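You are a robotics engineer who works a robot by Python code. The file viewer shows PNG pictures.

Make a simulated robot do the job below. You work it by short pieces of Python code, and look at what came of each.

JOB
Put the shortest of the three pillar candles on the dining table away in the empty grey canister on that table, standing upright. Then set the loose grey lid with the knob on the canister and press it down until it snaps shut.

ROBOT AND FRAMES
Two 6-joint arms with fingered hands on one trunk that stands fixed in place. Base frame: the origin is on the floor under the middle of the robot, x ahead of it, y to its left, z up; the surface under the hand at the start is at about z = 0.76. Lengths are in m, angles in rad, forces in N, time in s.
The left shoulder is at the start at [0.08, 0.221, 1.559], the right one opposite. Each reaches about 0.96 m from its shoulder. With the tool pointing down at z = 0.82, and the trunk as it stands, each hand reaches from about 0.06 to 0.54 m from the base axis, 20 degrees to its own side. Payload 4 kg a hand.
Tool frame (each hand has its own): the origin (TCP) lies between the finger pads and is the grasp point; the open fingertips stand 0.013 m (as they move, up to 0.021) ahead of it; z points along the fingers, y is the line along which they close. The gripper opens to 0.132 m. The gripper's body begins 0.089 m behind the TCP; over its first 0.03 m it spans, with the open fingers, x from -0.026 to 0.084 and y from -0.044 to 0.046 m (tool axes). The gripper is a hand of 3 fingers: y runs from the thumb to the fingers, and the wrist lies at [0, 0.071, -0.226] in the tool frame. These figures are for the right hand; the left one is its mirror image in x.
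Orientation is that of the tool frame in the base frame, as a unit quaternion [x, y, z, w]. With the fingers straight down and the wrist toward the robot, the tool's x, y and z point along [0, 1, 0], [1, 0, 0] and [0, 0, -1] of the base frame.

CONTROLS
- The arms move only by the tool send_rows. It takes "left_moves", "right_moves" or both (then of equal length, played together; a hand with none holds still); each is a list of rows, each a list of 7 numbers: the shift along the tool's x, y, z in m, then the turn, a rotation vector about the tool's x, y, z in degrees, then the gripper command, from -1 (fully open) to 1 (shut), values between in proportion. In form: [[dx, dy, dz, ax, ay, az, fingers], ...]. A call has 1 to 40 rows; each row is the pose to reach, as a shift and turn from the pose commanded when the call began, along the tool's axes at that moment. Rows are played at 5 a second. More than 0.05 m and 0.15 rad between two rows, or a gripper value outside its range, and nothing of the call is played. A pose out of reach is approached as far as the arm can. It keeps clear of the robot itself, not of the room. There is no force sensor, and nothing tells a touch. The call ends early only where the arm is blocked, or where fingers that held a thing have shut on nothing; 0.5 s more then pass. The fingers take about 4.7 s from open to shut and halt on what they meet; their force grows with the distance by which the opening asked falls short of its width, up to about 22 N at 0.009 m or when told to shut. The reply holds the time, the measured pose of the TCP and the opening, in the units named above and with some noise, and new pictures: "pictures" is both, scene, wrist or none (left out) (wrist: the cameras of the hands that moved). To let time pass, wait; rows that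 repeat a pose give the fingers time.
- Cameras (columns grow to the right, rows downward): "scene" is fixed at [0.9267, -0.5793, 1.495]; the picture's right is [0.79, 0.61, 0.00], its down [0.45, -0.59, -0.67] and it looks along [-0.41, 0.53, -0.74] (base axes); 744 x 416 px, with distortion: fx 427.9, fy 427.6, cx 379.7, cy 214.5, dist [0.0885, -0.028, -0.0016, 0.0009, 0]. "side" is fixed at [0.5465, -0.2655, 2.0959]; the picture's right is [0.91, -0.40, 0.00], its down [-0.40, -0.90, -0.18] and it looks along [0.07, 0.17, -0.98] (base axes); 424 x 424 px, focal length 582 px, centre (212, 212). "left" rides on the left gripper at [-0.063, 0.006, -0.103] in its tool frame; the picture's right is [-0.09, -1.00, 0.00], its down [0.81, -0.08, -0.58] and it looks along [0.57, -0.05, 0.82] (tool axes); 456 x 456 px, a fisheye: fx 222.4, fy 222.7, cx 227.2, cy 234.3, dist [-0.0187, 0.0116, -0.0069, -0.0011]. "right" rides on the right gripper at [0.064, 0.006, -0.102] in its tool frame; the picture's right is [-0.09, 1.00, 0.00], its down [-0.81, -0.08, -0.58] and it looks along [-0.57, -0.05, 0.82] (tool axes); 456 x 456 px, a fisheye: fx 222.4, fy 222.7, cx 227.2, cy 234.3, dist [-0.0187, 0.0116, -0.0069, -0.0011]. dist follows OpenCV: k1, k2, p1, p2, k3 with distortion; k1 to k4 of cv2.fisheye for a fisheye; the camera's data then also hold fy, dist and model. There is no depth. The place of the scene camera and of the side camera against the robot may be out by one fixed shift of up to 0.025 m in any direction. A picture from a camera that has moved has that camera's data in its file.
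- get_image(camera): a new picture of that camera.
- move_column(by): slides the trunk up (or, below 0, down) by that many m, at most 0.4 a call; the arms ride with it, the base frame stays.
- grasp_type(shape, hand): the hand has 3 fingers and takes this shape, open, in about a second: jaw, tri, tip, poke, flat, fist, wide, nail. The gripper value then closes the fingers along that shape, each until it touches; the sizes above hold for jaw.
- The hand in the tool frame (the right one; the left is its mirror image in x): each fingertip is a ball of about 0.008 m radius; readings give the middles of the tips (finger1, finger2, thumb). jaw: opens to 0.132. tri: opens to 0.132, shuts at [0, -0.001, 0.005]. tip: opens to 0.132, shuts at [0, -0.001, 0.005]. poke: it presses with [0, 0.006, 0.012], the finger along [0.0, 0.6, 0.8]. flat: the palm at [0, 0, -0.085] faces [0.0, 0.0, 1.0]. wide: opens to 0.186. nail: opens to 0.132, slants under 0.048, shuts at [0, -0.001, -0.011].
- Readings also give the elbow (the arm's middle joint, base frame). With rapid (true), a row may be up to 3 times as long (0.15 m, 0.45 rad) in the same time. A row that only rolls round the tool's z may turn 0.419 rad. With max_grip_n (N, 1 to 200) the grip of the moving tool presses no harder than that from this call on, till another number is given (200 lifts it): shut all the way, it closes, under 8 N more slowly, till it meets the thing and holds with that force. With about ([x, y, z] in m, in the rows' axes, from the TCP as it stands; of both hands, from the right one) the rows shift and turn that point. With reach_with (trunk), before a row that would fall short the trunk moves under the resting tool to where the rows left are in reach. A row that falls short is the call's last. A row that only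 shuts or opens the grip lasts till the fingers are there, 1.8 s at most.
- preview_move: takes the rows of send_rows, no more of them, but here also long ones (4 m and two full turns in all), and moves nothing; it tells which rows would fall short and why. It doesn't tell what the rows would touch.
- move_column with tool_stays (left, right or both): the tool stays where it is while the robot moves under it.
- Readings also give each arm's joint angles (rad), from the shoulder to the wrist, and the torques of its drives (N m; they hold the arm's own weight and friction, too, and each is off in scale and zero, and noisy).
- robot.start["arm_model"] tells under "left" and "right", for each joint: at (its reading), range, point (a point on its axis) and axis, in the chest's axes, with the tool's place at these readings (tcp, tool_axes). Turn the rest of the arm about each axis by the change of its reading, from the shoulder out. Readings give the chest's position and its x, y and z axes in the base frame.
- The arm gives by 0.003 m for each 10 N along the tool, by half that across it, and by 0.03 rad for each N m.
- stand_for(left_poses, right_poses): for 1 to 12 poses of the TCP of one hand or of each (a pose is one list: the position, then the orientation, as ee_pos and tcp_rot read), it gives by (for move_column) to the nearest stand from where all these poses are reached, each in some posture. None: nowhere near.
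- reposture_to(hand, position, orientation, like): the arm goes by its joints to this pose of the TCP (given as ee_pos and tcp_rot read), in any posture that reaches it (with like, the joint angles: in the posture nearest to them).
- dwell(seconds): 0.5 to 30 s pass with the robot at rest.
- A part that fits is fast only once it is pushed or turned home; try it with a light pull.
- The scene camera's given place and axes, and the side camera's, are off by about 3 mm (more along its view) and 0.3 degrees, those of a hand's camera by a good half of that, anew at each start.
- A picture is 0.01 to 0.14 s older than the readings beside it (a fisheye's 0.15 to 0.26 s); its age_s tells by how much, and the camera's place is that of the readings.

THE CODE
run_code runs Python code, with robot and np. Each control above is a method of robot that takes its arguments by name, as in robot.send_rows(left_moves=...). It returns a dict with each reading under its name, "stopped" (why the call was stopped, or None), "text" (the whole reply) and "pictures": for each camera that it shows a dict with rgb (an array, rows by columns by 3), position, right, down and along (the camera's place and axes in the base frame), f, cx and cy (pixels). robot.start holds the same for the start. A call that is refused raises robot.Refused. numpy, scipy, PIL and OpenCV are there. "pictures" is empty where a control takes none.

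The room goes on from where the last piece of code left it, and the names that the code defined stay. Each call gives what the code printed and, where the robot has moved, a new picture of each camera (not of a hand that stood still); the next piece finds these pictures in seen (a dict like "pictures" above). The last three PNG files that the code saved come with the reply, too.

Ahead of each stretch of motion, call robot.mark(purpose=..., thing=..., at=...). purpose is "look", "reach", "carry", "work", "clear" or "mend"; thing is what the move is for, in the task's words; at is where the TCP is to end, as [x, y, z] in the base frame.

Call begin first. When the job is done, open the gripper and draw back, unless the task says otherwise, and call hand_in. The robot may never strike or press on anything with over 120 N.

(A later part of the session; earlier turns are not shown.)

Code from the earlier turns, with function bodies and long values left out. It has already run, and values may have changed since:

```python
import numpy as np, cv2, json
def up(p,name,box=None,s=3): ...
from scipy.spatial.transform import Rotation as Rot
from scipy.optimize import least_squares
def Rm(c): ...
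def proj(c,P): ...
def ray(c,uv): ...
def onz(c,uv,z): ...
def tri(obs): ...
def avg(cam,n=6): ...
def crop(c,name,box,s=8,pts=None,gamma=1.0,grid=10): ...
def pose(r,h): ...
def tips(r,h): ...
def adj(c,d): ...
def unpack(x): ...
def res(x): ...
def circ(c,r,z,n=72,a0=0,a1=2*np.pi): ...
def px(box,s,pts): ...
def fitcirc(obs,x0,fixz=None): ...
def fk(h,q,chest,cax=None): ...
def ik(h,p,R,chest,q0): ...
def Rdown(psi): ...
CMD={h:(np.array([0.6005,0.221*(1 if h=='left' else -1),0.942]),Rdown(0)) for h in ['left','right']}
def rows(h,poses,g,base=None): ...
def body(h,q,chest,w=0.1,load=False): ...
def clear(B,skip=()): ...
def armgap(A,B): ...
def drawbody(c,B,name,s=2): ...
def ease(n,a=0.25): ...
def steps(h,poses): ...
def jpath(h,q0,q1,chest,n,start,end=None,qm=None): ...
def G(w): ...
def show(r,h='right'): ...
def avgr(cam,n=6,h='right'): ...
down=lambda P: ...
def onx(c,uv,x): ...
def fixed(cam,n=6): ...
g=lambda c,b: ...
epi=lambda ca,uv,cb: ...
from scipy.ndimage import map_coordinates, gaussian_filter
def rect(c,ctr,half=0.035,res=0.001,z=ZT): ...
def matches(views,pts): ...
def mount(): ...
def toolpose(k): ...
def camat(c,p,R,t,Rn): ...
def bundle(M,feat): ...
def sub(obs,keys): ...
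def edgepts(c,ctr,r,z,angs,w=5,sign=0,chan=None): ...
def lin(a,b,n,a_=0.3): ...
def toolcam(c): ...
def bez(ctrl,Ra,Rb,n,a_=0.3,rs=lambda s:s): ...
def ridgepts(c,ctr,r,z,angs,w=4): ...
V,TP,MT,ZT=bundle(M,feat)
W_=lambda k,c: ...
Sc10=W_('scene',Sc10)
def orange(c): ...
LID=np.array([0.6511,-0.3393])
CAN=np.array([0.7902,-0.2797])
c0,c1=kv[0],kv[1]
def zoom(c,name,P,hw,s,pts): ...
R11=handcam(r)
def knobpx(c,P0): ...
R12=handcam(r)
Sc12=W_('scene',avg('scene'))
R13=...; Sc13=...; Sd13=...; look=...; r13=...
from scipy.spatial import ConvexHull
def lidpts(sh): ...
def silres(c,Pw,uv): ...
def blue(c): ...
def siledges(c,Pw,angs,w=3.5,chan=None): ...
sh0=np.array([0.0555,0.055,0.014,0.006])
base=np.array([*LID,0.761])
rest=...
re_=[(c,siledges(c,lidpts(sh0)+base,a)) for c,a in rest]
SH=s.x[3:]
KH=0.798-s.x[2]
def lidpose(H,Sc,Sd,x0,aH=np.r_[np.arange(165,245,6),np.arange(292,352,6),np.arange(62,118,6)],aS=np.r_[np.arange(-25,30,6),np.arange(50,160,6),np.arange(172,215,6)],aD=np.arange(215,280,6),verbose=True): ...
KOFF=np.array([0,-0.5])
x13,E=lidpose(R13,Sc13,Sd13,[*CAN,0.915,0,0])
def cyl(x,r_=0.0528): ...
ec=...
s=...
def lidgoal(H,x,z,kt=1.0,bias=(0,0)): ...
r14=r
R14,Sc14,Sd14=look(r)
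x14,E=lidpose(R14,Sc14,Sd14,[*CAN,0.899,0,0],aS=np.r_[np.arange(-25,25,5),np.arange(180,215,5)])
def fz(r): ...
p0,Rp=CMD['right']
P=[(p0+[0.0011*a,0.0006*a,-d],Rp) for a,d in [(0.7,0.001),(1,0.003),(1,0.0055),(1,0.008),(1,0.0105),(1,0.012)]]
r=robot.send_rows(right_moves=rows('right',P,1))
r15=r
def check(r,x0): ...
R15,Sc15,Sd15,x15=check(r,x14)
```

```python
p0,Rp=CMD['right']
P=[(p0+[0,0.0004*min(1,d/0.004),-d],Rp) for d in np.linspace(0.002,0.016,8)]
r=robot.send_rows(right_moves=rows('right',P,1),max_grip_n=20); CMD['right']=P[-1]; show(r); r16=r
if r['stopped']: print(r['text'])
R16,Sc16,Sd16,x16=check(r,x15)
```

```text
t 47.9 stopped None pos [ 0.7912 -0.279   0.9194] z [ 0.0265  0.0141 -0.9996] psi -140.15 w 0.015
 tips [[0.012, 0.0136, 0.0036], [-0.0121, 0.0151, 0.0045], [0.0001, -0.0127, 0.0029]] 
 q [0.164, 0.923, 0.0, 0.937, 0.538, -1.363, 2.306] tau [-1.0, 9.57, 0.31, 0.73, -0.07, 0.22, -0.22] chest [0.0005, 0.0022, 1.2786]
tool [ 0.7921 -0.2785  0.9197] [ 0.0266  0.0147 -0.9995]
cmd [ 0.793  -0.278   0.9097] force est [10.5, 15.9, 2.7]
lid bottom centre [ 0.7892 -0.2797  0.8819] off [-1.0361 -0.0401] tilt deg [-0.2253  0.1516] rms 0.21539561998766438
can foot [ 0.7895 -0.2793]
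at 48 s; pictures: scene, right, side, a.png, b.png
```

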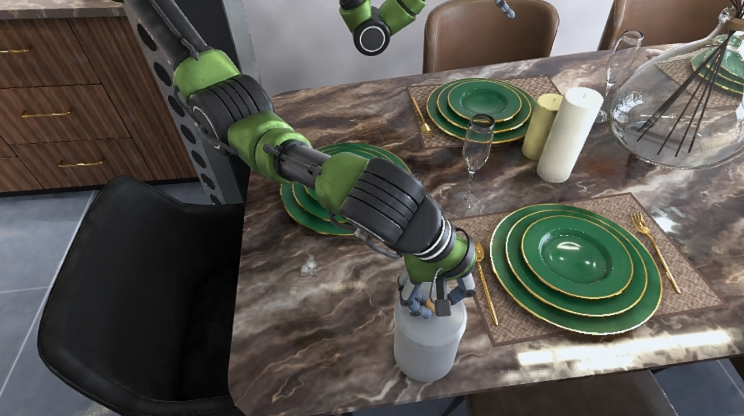

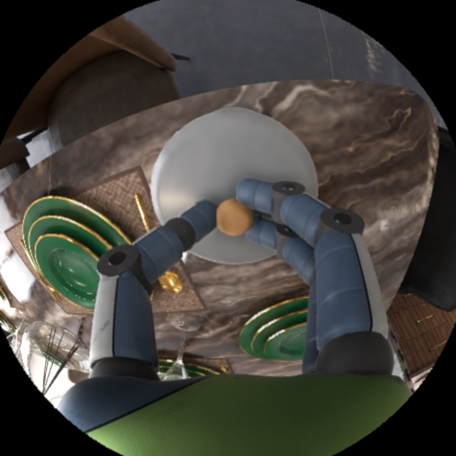

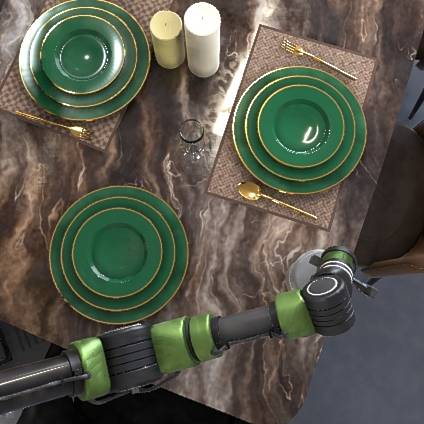

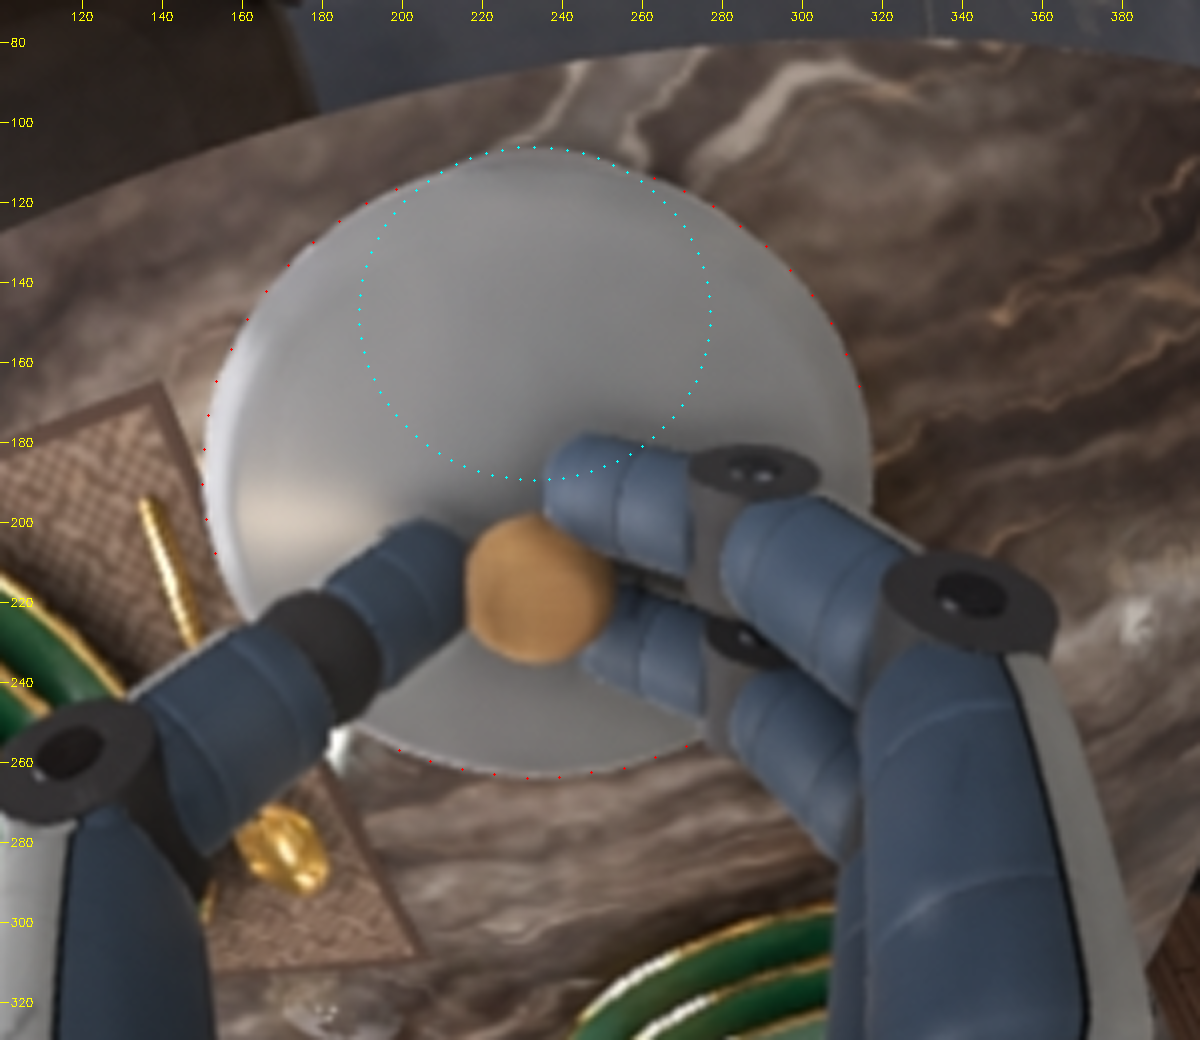

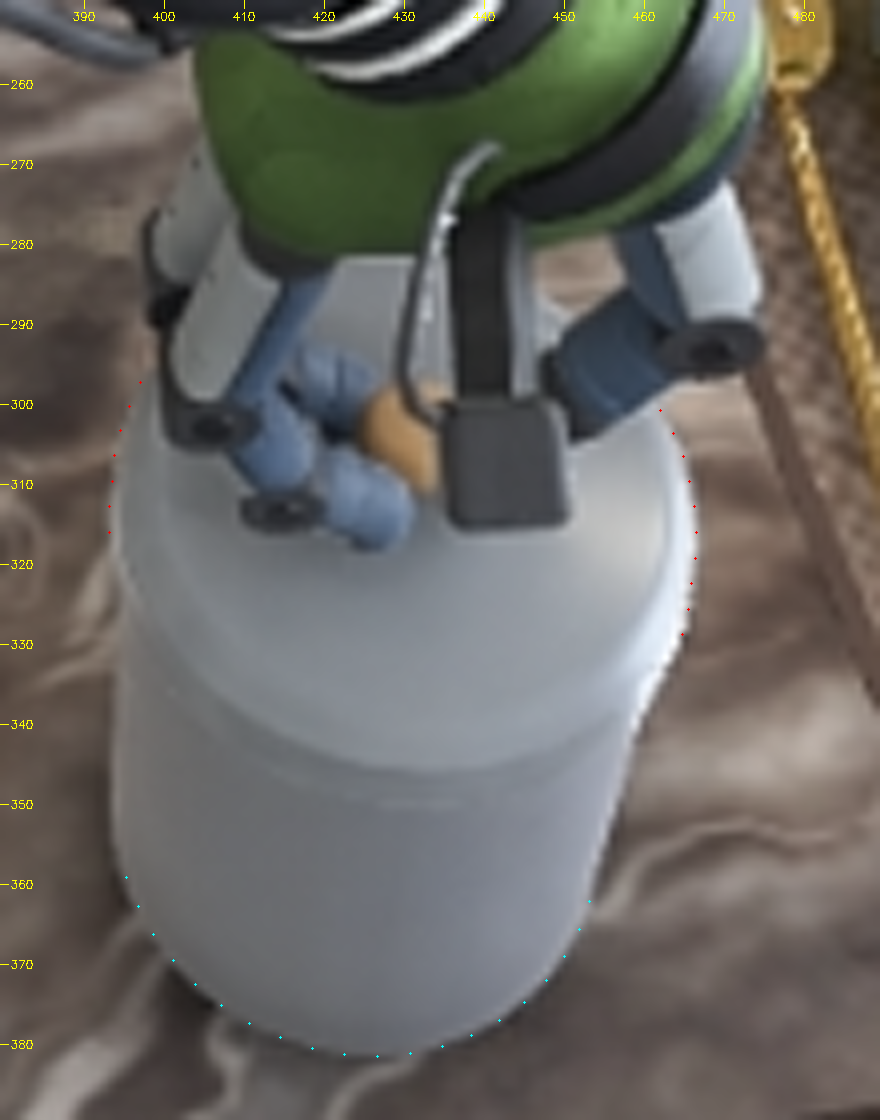

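```python
def fvec(r):
    q=r['right_joint angles']; p,R,pts,ax=fk('right',q,np.array(r['chest position'])); d=np.array(r['right_joint torques'])-np.mean([r13['right_joint torques'],r14['right_joint torques'],r15['right_joint torques']],0)
    J=np.array([np.cross(ax[i],p-pts[i]) for i in range(7)]); w=np.array([3,1.5,0,3,10,10,10]); return np.linalg.lstsq(J*w[:,None],-d*w,rcond=None)[0]
print('force on hand',fvec(r16))
p0,Rp=CMD['right']
P=[(p0+[0,0,-d],Rp) for d in np.linspace(0.0025,0.010,4)]
r=robot.send_rows(right_moves=rows('right',P,1)); CMD['right']=P[-1]; show(r); r17=r
if r['stopped']: print(r['text'])
print('force on hand',fvec(r))
R17,Sc17,Sd17,x17=check(r,x16)
```

```text
force on hand [-3.3617 -1.1449 15.1042]
t 48.9 stopped None pos [ 0.7928 -0.2773  0.9204] z [ 0.0301  0.0124 -0.9995] psi -140.3 w 0.016
 tips [[0.0128, 0.0146, 0.0043], [-0.0117, 0.0162, 0.0034], [-0.0008, -0.0118, 0.0026]] 
 q [0.162, 0.932, 0.0, 0.913, 0.538, -1.349, 2.297] tau [-0.98, 3.76, 0.27, -3.86, -0.92, 0.25, -0.51] chest [-0.0025, 0.0015, 1.2794]
force on hand [-6.3849 -0.3482 26.877 ]
tool [ 0.7934 -0.2783  0.9204] [ 0.0295  0.0127 -0.9995]
cmd [ 0.793  -0.278   0.8997] force est [18.5, 27.5, 2.1]
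lid bottom centre [ 0.79   -0.2799  0.883 ] off [-0.1944 -0.223 ] tilt deg [-0.1803  0.1939] rms 0.16134792009196205
can foot [ 0.7895 -0.2793]
at 49 s; pictures: scene, side, a.png, b.png
```

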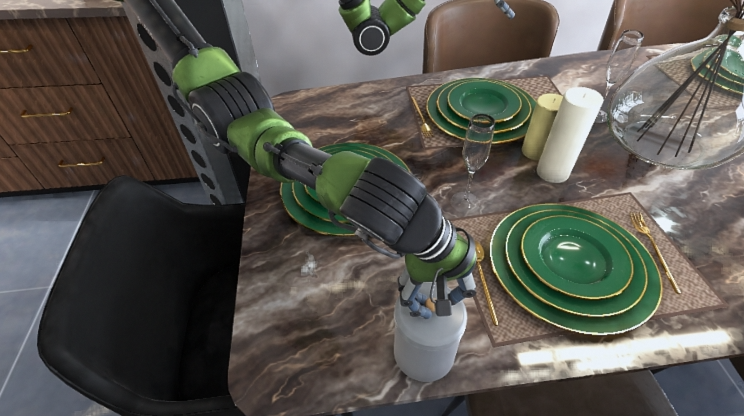

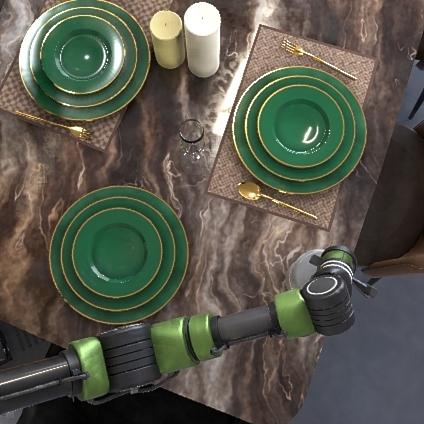

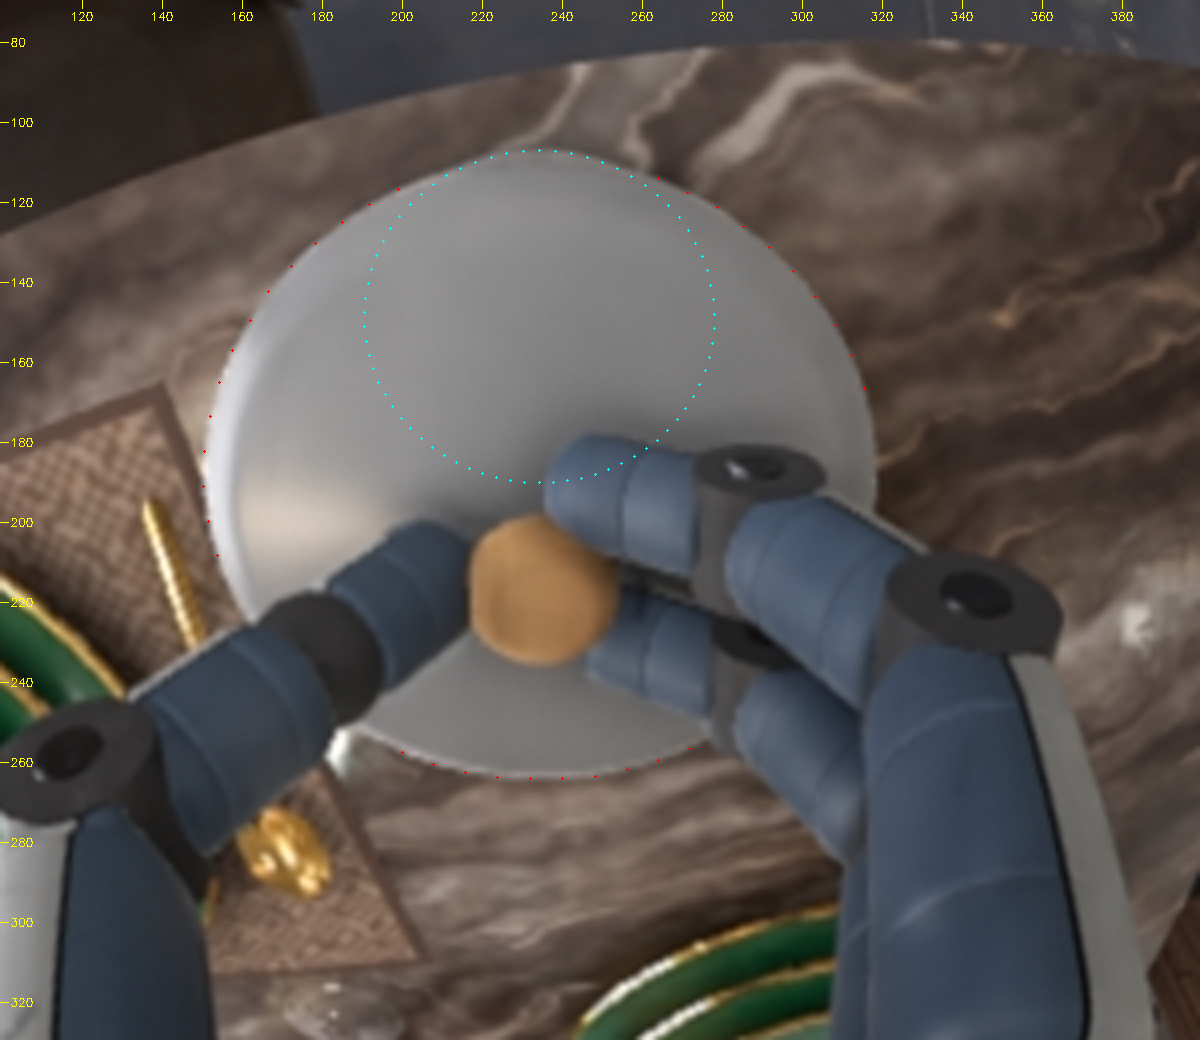

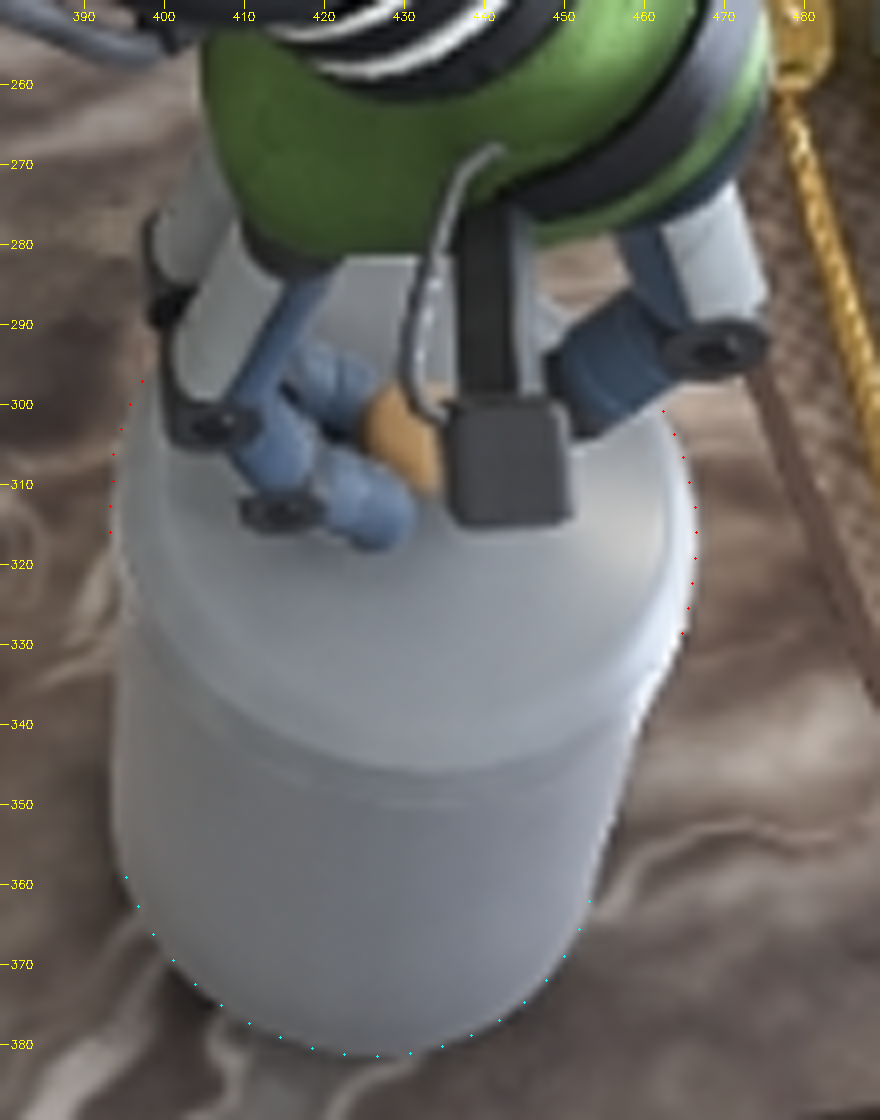

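```python
p0,Rp=CMD['right']
P=[(np.array([p0[0],p0[1]-0.0004*i/6,z]),Rp) for i,z in enumerate([0.905,0.912,0.918,0.922,0.9255,0.9285,0.931])]
r=robot.send_rows(right_moves=rows('right',P,1)); CMD['right']=P[-1]; show(r); r18=r
if r['stopped']: print(r['text'])
print('force on hand',fvec(r))
R18,Sc18,Sd18,x18=check(r,x17)
d=(Sc18['rgb']-Sc17['rgb']).mean(2); crop({'rgb':np.repeat(np.clip(128+d*3,0,255)[...,None],3,2)},'c.png',(380,250,490,390),s=8)
```

```text
t 50.8 stopped None pos [ 0.7941 -0.2798  0.9304] z [ 0.0211  0.0166 -0.9996] psi -140.31 w 0.0149
 tips [[0.0128, 0.0146, 0.0043], [-0.0117, 0.0162, 0.0034], [-0.0008, -0.0118, 0.0026]] 
 q [0.162, 0.925, 0.0, 0.972, 0.534, -1.395, 2.325] tau [0.23, 17.54, 0.75, 6.75, 0.46, 0.21, 0.04] chest [0.0048, 0.0006, 1.2784]
force on hand [ 0.7432 -0.0037 -0.2965]
tool [ 0.7936 -0.2787  0.9309] [ 0.0218  0.0161 -0.9996]
cmd [ 0.793  -0.2784  0.931 ] force est [-0.7, 0.4, 2.8]
lid bottom centre [ 0.7903 -0.2804  0.8926] off [ 0.071  -0.6568] tilt deg [-0.0472 -0.4217] rms 0.287696299829829
can foot [ 0.7895 -0.2792]
at 51 s; pictures: scene, right, side, a.png, b.png, c.png
```

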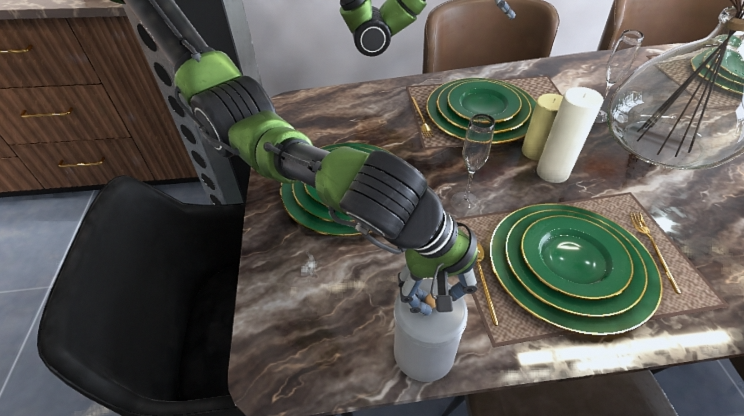

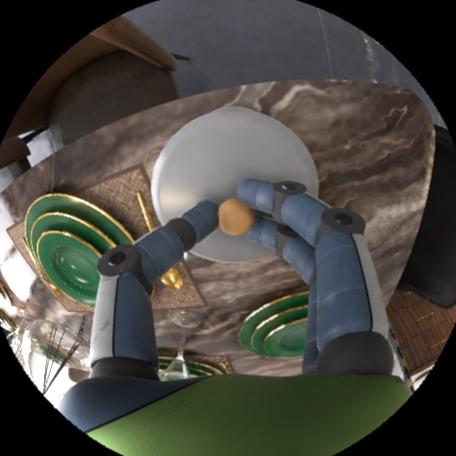

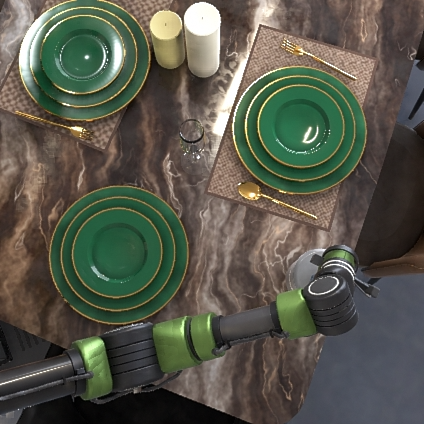

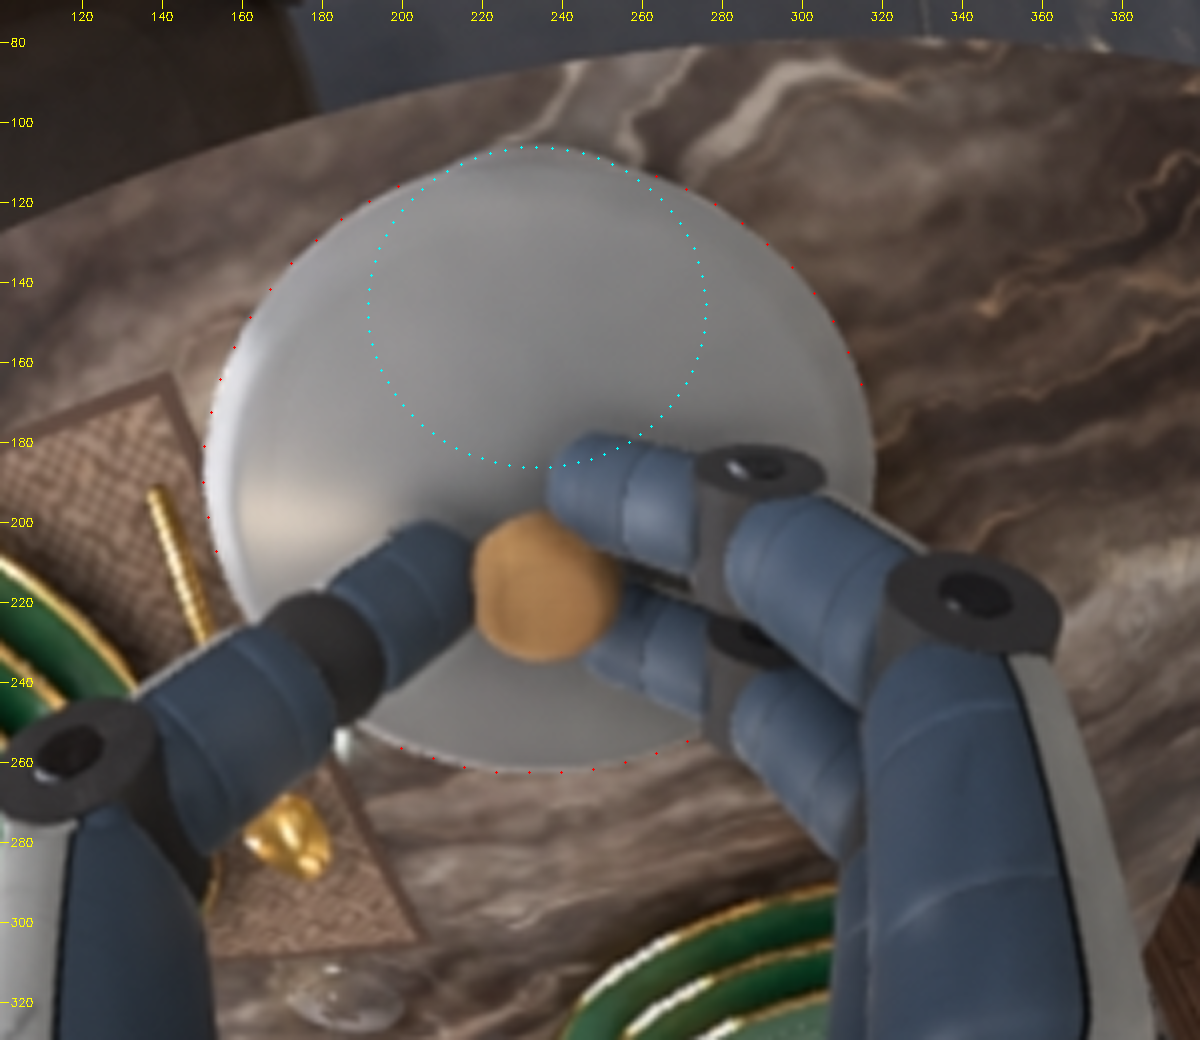

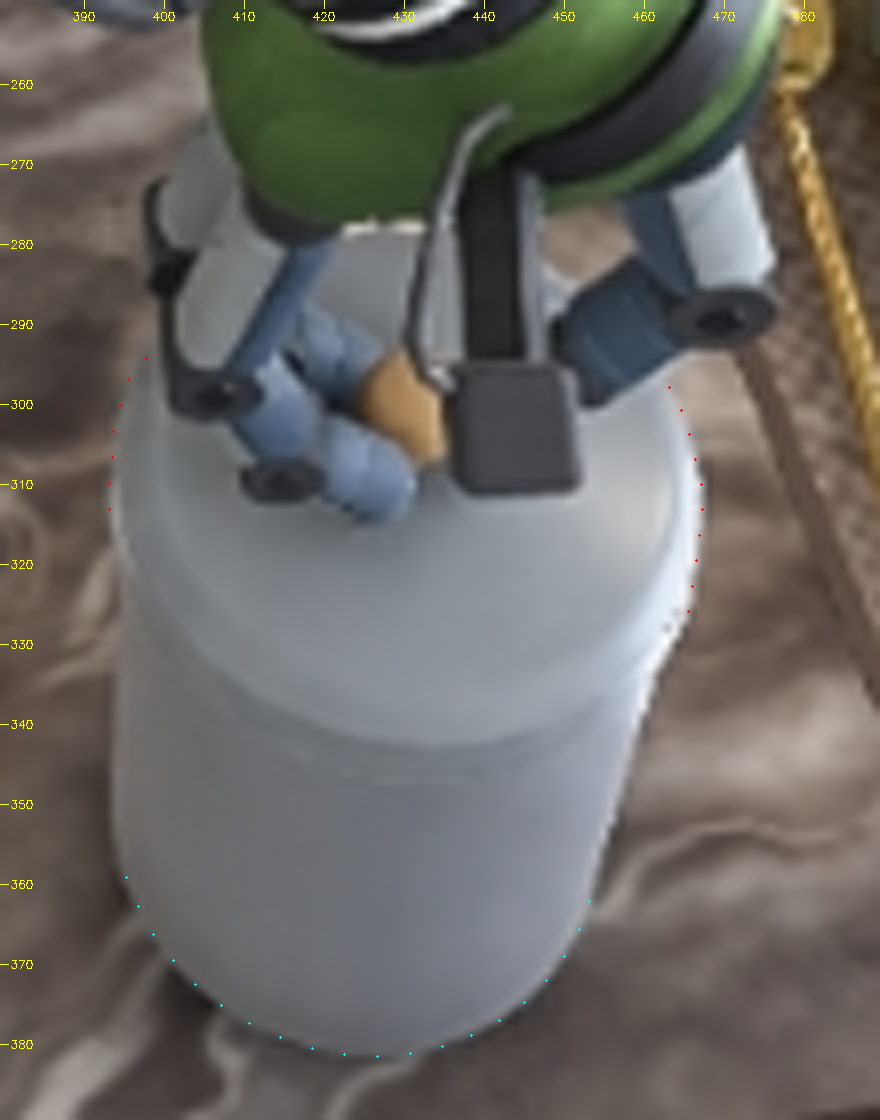

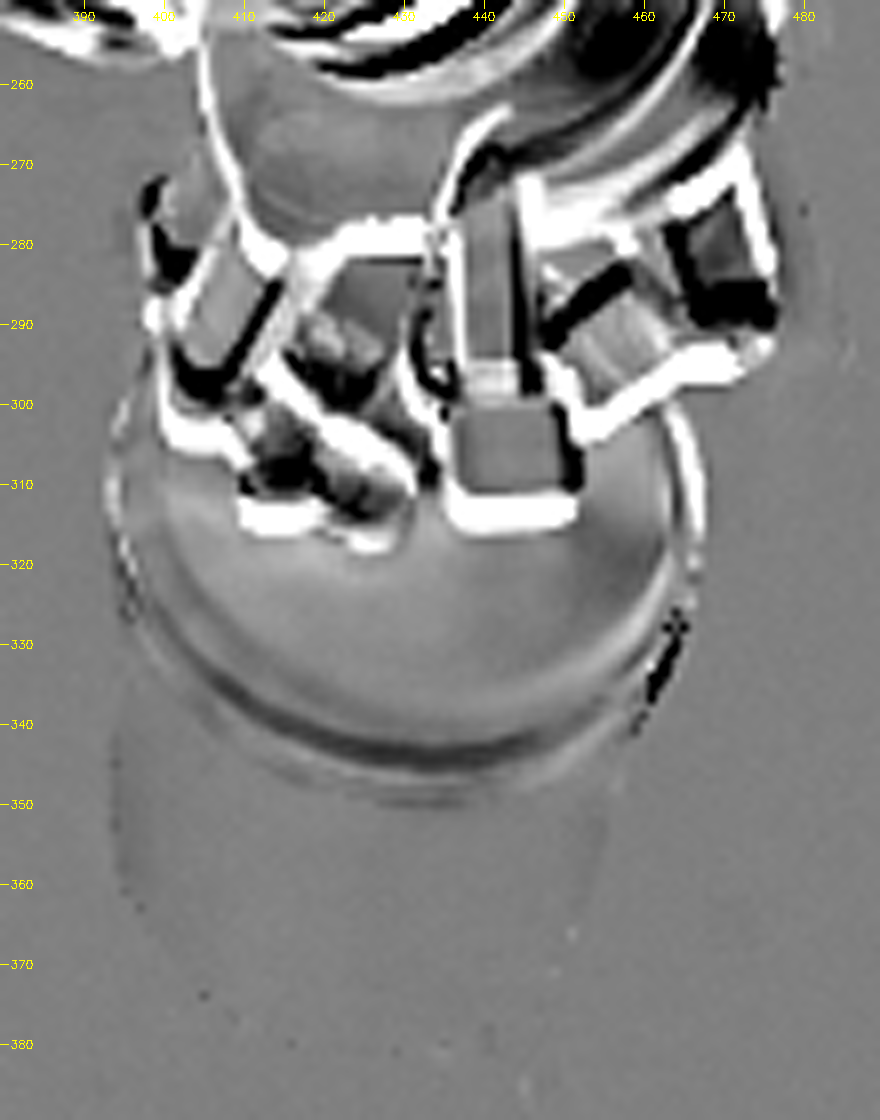

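```python
print(r15['chest axes'],r17['chest axes'])
p0,Rp=CMD['right']; c=np.array([0.7929,-0.2779]); ZC=0.921
def pr(z): 
    d=max(0,ZC-z); return (np.array([c[0]-0.10*d,c[1]-0.04*d,z]),Rp)
robot.mark(purpose='work',thing='grey lid on the canister',at=[0.793,-0.278,0.918])
P=[pr(z) for z in [0.935,0.940,0.942,0.939,0.934,0.929,0.924,0.919,0.914,0.909,0.904,0.899,0.895,0.891,0.888]]
r=robot.send_rows(right_moves=rows('right',P,1),max_grip_n=200); CMD['right']=P[-1]; show(r); r19=r
if r['stopped']: print(r['text'])
print('force on hand',fvec(r),r['chest axes'])
R19,Sc19,Sd19,x19=check(r,x17)
d=(Sc19['rgb']-Sc17['rgb']).mean(2); crop({'rgb':np.repeat(np.clip(128+d*3,0,255)[...,None],3,2)},'c.png',(380,250,490,390),s=8)
```

```text
[[1.0, 0.0, -0.0031], [0.0, 1.0, -0.0005], [0.0031, 0.0005, 1.0]] [[1.0, -0.0001, 0.0019], [0.0001, 1.0, -0.0018], [-0.0019, 0.0018, 1.0]]
t 54.0 stopped None pos [ 0.7907 -0.2789  0.9188] z [ 0.0425  0.0155 -0.999 ] psi -140.04 w 0.0198
 tips [[0.0121, 0.012, 0.0028], [-0.0125, 0.0148, 0.0025], [0.0005, -0.0133, 0.0025]] 
 q [0.168, 0.916, 0.0, 0.932, 0.546, -1.342, 2.29] tau [-0.33, -5.97, -0.03, -9.47, -2.4, -1.55, -0.13] chest [-0.0027, 0.003, 1.2786]
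force on hand [-1.2049  1.2668 39.1383] [[1.0, -0.0001, 0.0031], [0.0001, 1.0, -0.0024], [-0.0031, 0.0024, 1.0]]
tool [ 0.7909 -0.2789  0.9192] [ 0.044   0.0157 -0.9989]
cmd [ 0.7896 -0.2792  0.888 ] force est [32.2, 41.6, 34.9]
lid bottom centre [ 0.7888 -0.2798  0.8828] off [-1.4485 -0.053 ] tilt deg [-0.0848 -0.4   ] rms 0.33562499095499604
can foot [ 0.7895 -0.2792]
at 54 s; pictures: scene, right, left, side, a.png, b.png, c.png
```

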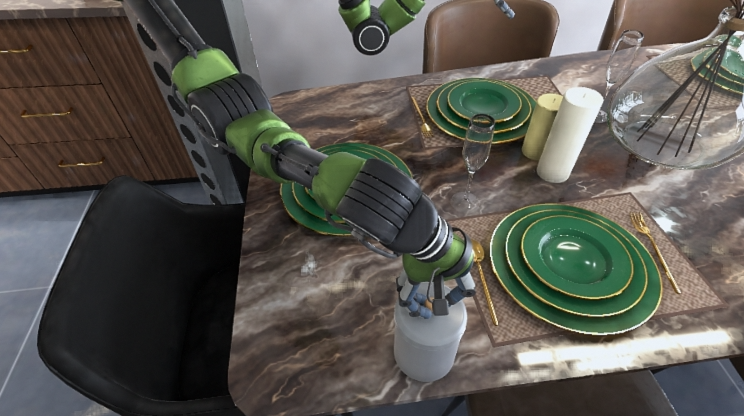

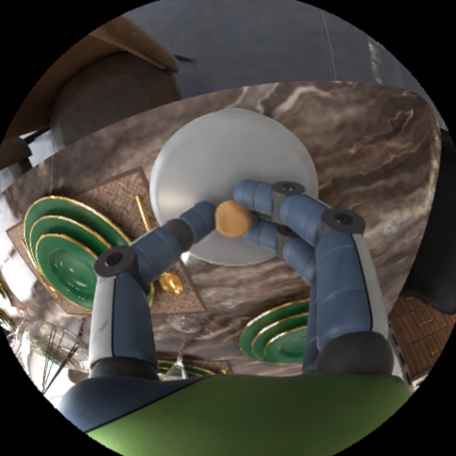

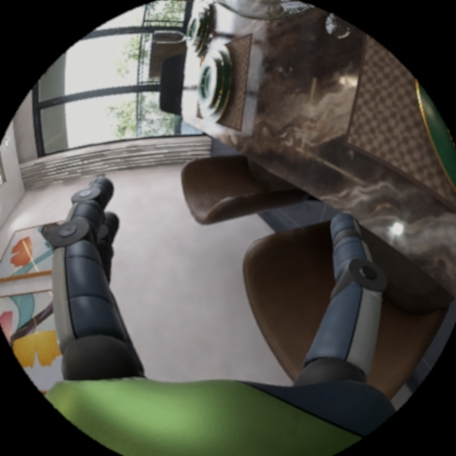

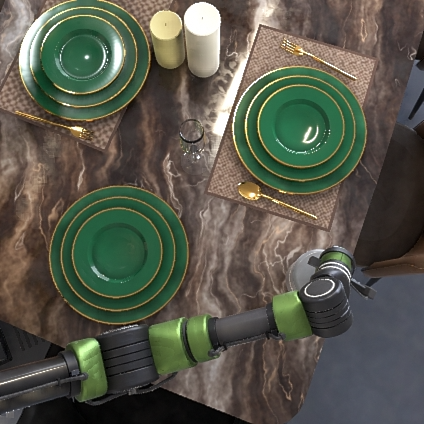

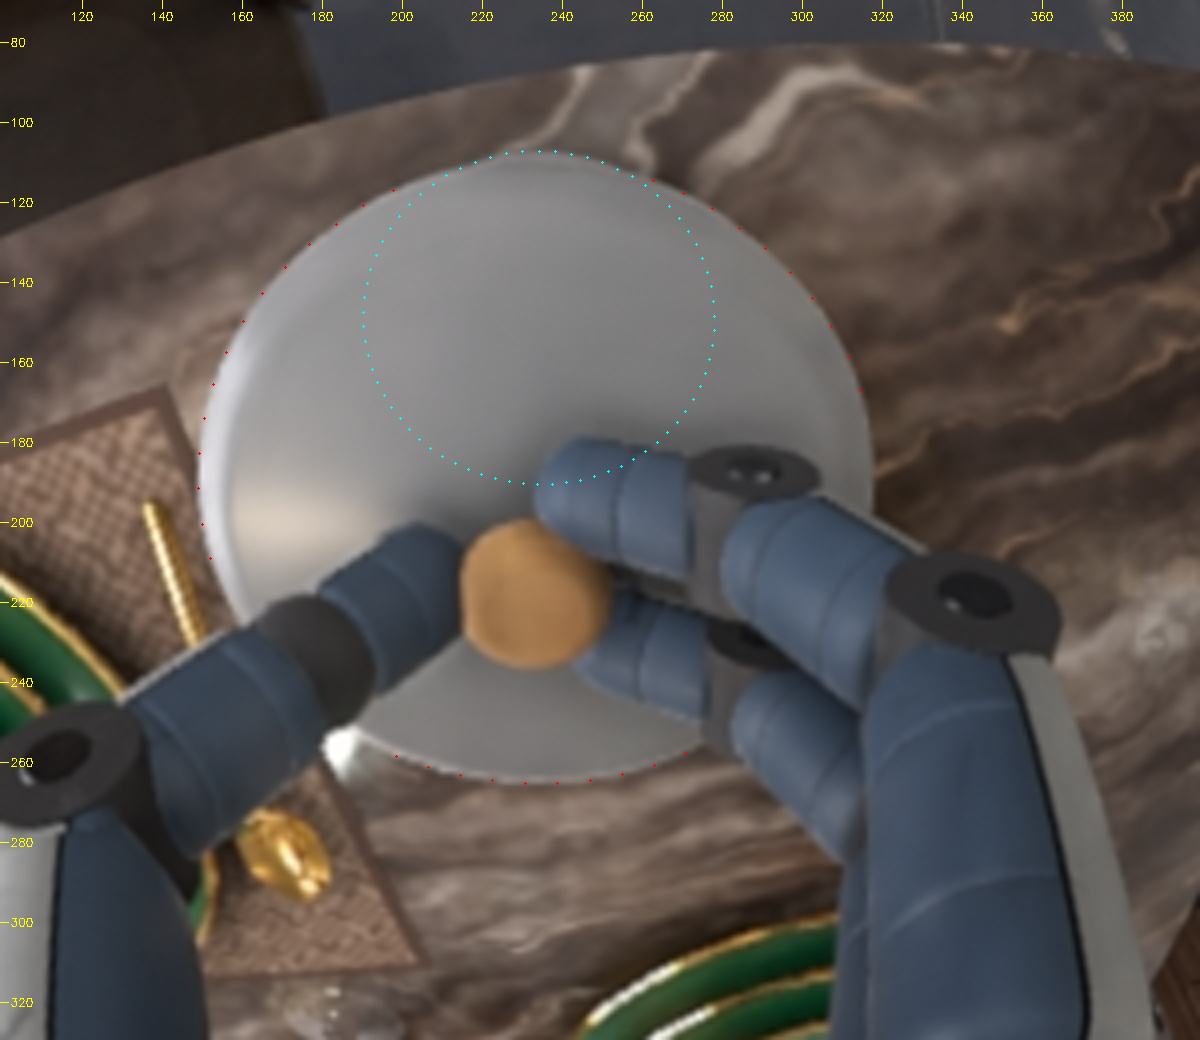

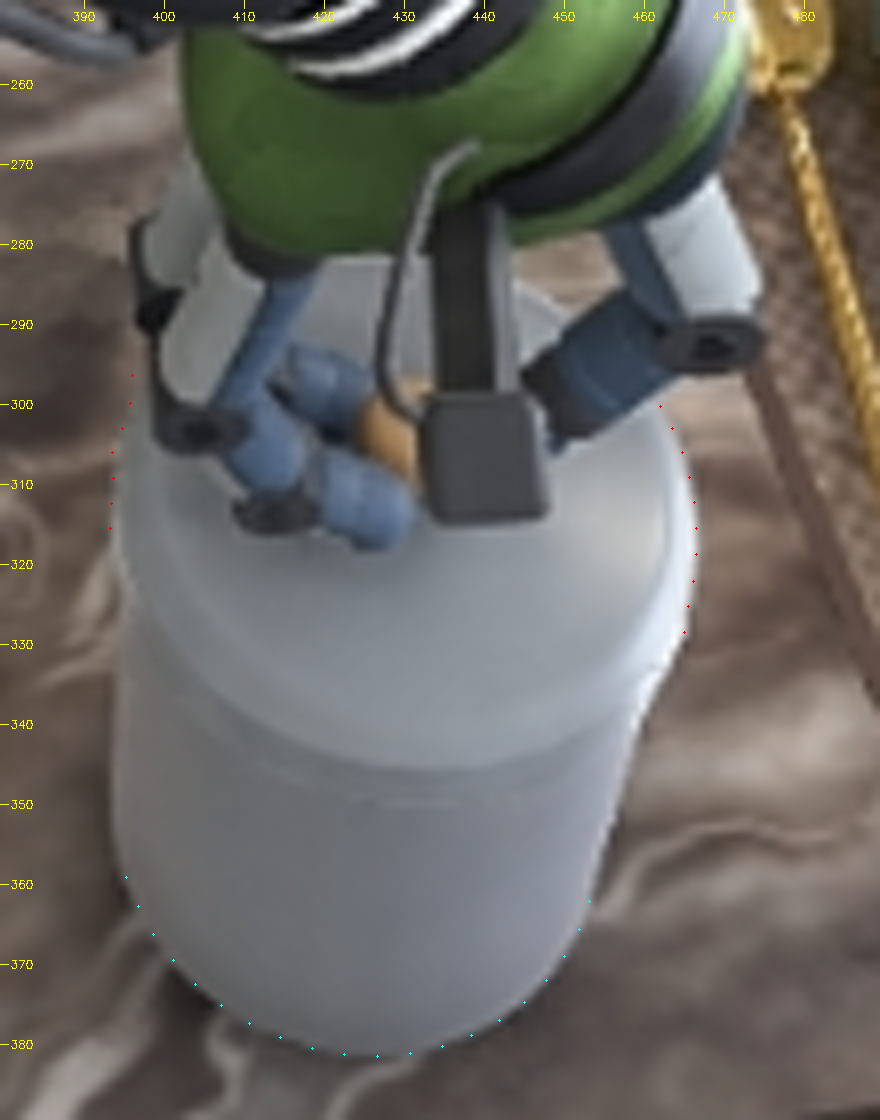

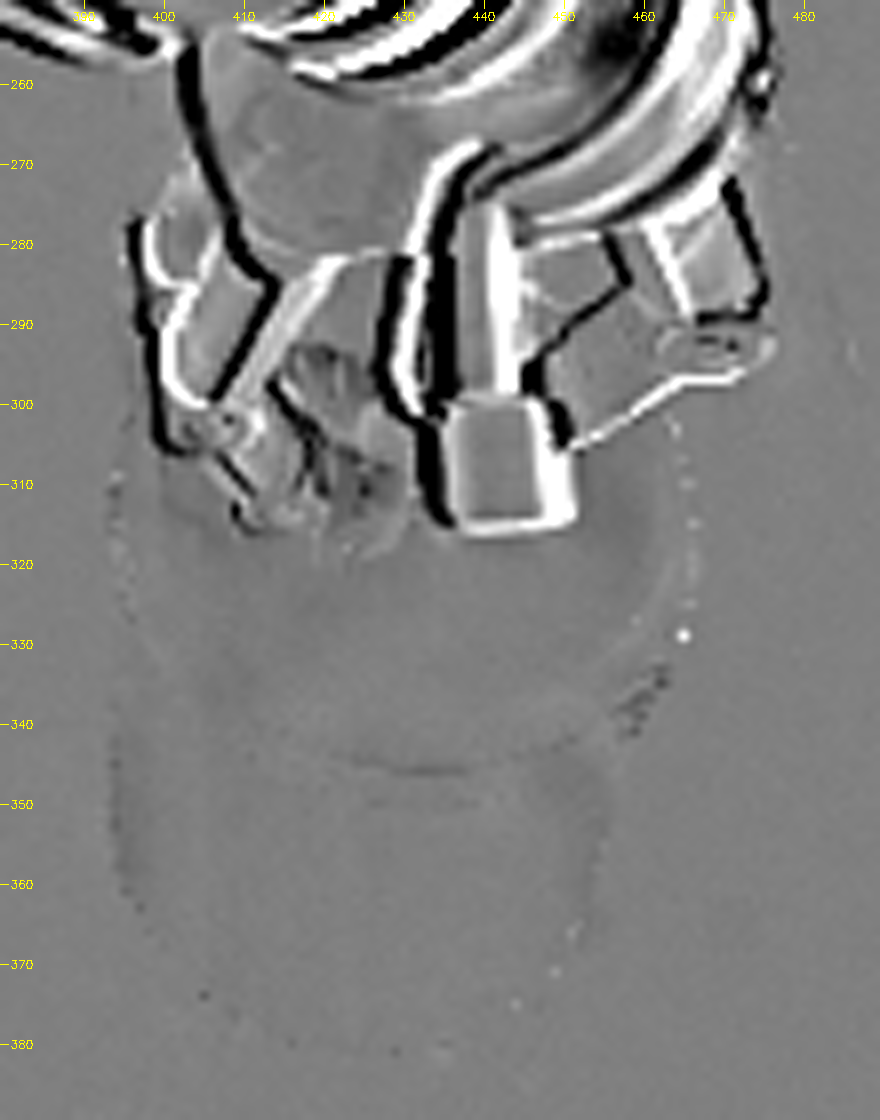

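```python
P=[pr(z) for z in [0.892,0.899,0.906,0.912,0.916,0.9185]]
r=robot.send_rows(right_moves=rows('right',P,1)); CMD['right']=P[-1]; show(r); r20=r
if r['stopped']: print(r['text'])
print('force on hand',fvec(r),r['chest axes'])
R20,Sc20,Sd20,x20=check(r,x17)
def lidrow(Sc):
    pr_=Sc['rgb'][336:352,424:442].mean((1,2)); g=-np.diff(pr_); i=g.argmax(); w=np.clip(g[max(0,i-2):i+3],0,None); return 336.5+(np.arange(max(0,i-2),max(0,i-2)+len(w))*w).sum()/w.sum()
for n_,Sc,H,x,rr in [(14,Sc14,R14,x14,r14),(15,Sc15,R15,x15,r15),(16,Sc16,R16,x16,r16),(17,Sc17,R17,x17,r17),(18,Sc18,R18,x18,r18),(19,Sc19,R19,x19,r19),(20,Sc20,R20,x20,r20)]:
    print(n_,'row',round(lidrow(Sc),2),'lid z',round(x[2],4),'in hand',round(H['tool'][0][2]-x[2],4),'F',fvec(rr))
d=(Sc20['rgb']-Sc17['rgb']).mean(2); crop({'rgb':np.repeat(np.clip(128+d*3,0,255)[...,None],3,2)},'c.png',(380,250,490,390),s=8)
```

```text
t 55.4 stopped None pos [ 0.7944 -0.2789  0.9207] z [ 0.0184  0.0157 -0.9997] psi -140.16 w 0.0178
 tips [[0.0119, 0.0133, 0.0032], [-0.0125, 0.0148, 0.0025], [0.0005, -0.0133, 0.0025]] 
 q [0.164, 0.923, 0.0, 0.942, 0.536, -1.372, 2.309] tau [0.57, 15.93, 0.31, 5.75, 0.29, 0.52, -0.26] chest [0.0032, 0.0008, 1.2793]
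force on hand [-1.5705  0.4624  3.0947] [[1.0, 0.0, -0.0023], [0.0, 1.0, -0.0007], [0.0023, 0.0007, 1.0]]
tool [ 0.7934 -0.2784  0.9203] [ 0.0187  0.0159 -0.9997]
cmd [ 0.7927 -0.278   0.9185] force est [1.5, 3.0, -3.1]
lid bottom centre [ 0.7903 -0.2795  0.8834] off [0.1188 0.2187] tilt deg [-0.1346  0.4147] rms 0.29180730788138093
can foot [ 0.7896 -0.2792]
14 row 340.08 lid z 0.8991 in hand 0.0386 F [-0.1581 -0.1426  0.0481]
15 row 344.38 lid z 0.8872 in hand 0.0389 F [-0.0063 -0.2198  0.3169]
16 row 345.41 lid z 0.8819 in hand 0.0378 F [-3.3617 -1.1449 15.1042]
17 row 345.47 lid z 0.883 in hand 0.0374 F [-6.3849 -0.3482 26.877 ]
18 row 342.26 lid z 0.8926 in hand 0.0383 F [ 0.7432 -0.0037 -0.2965]
19 row 345.23 lid z 0.8828 in hand 0.0364 F [-1.2049  1.2668 39.1383]
20 row 345.44 lid z 0.8834 in hand 0.0369 F [-1.5705  0.4624  3.0947]
at 55 s; pictures: scene, left, side, a.png, b.png, c.png
```

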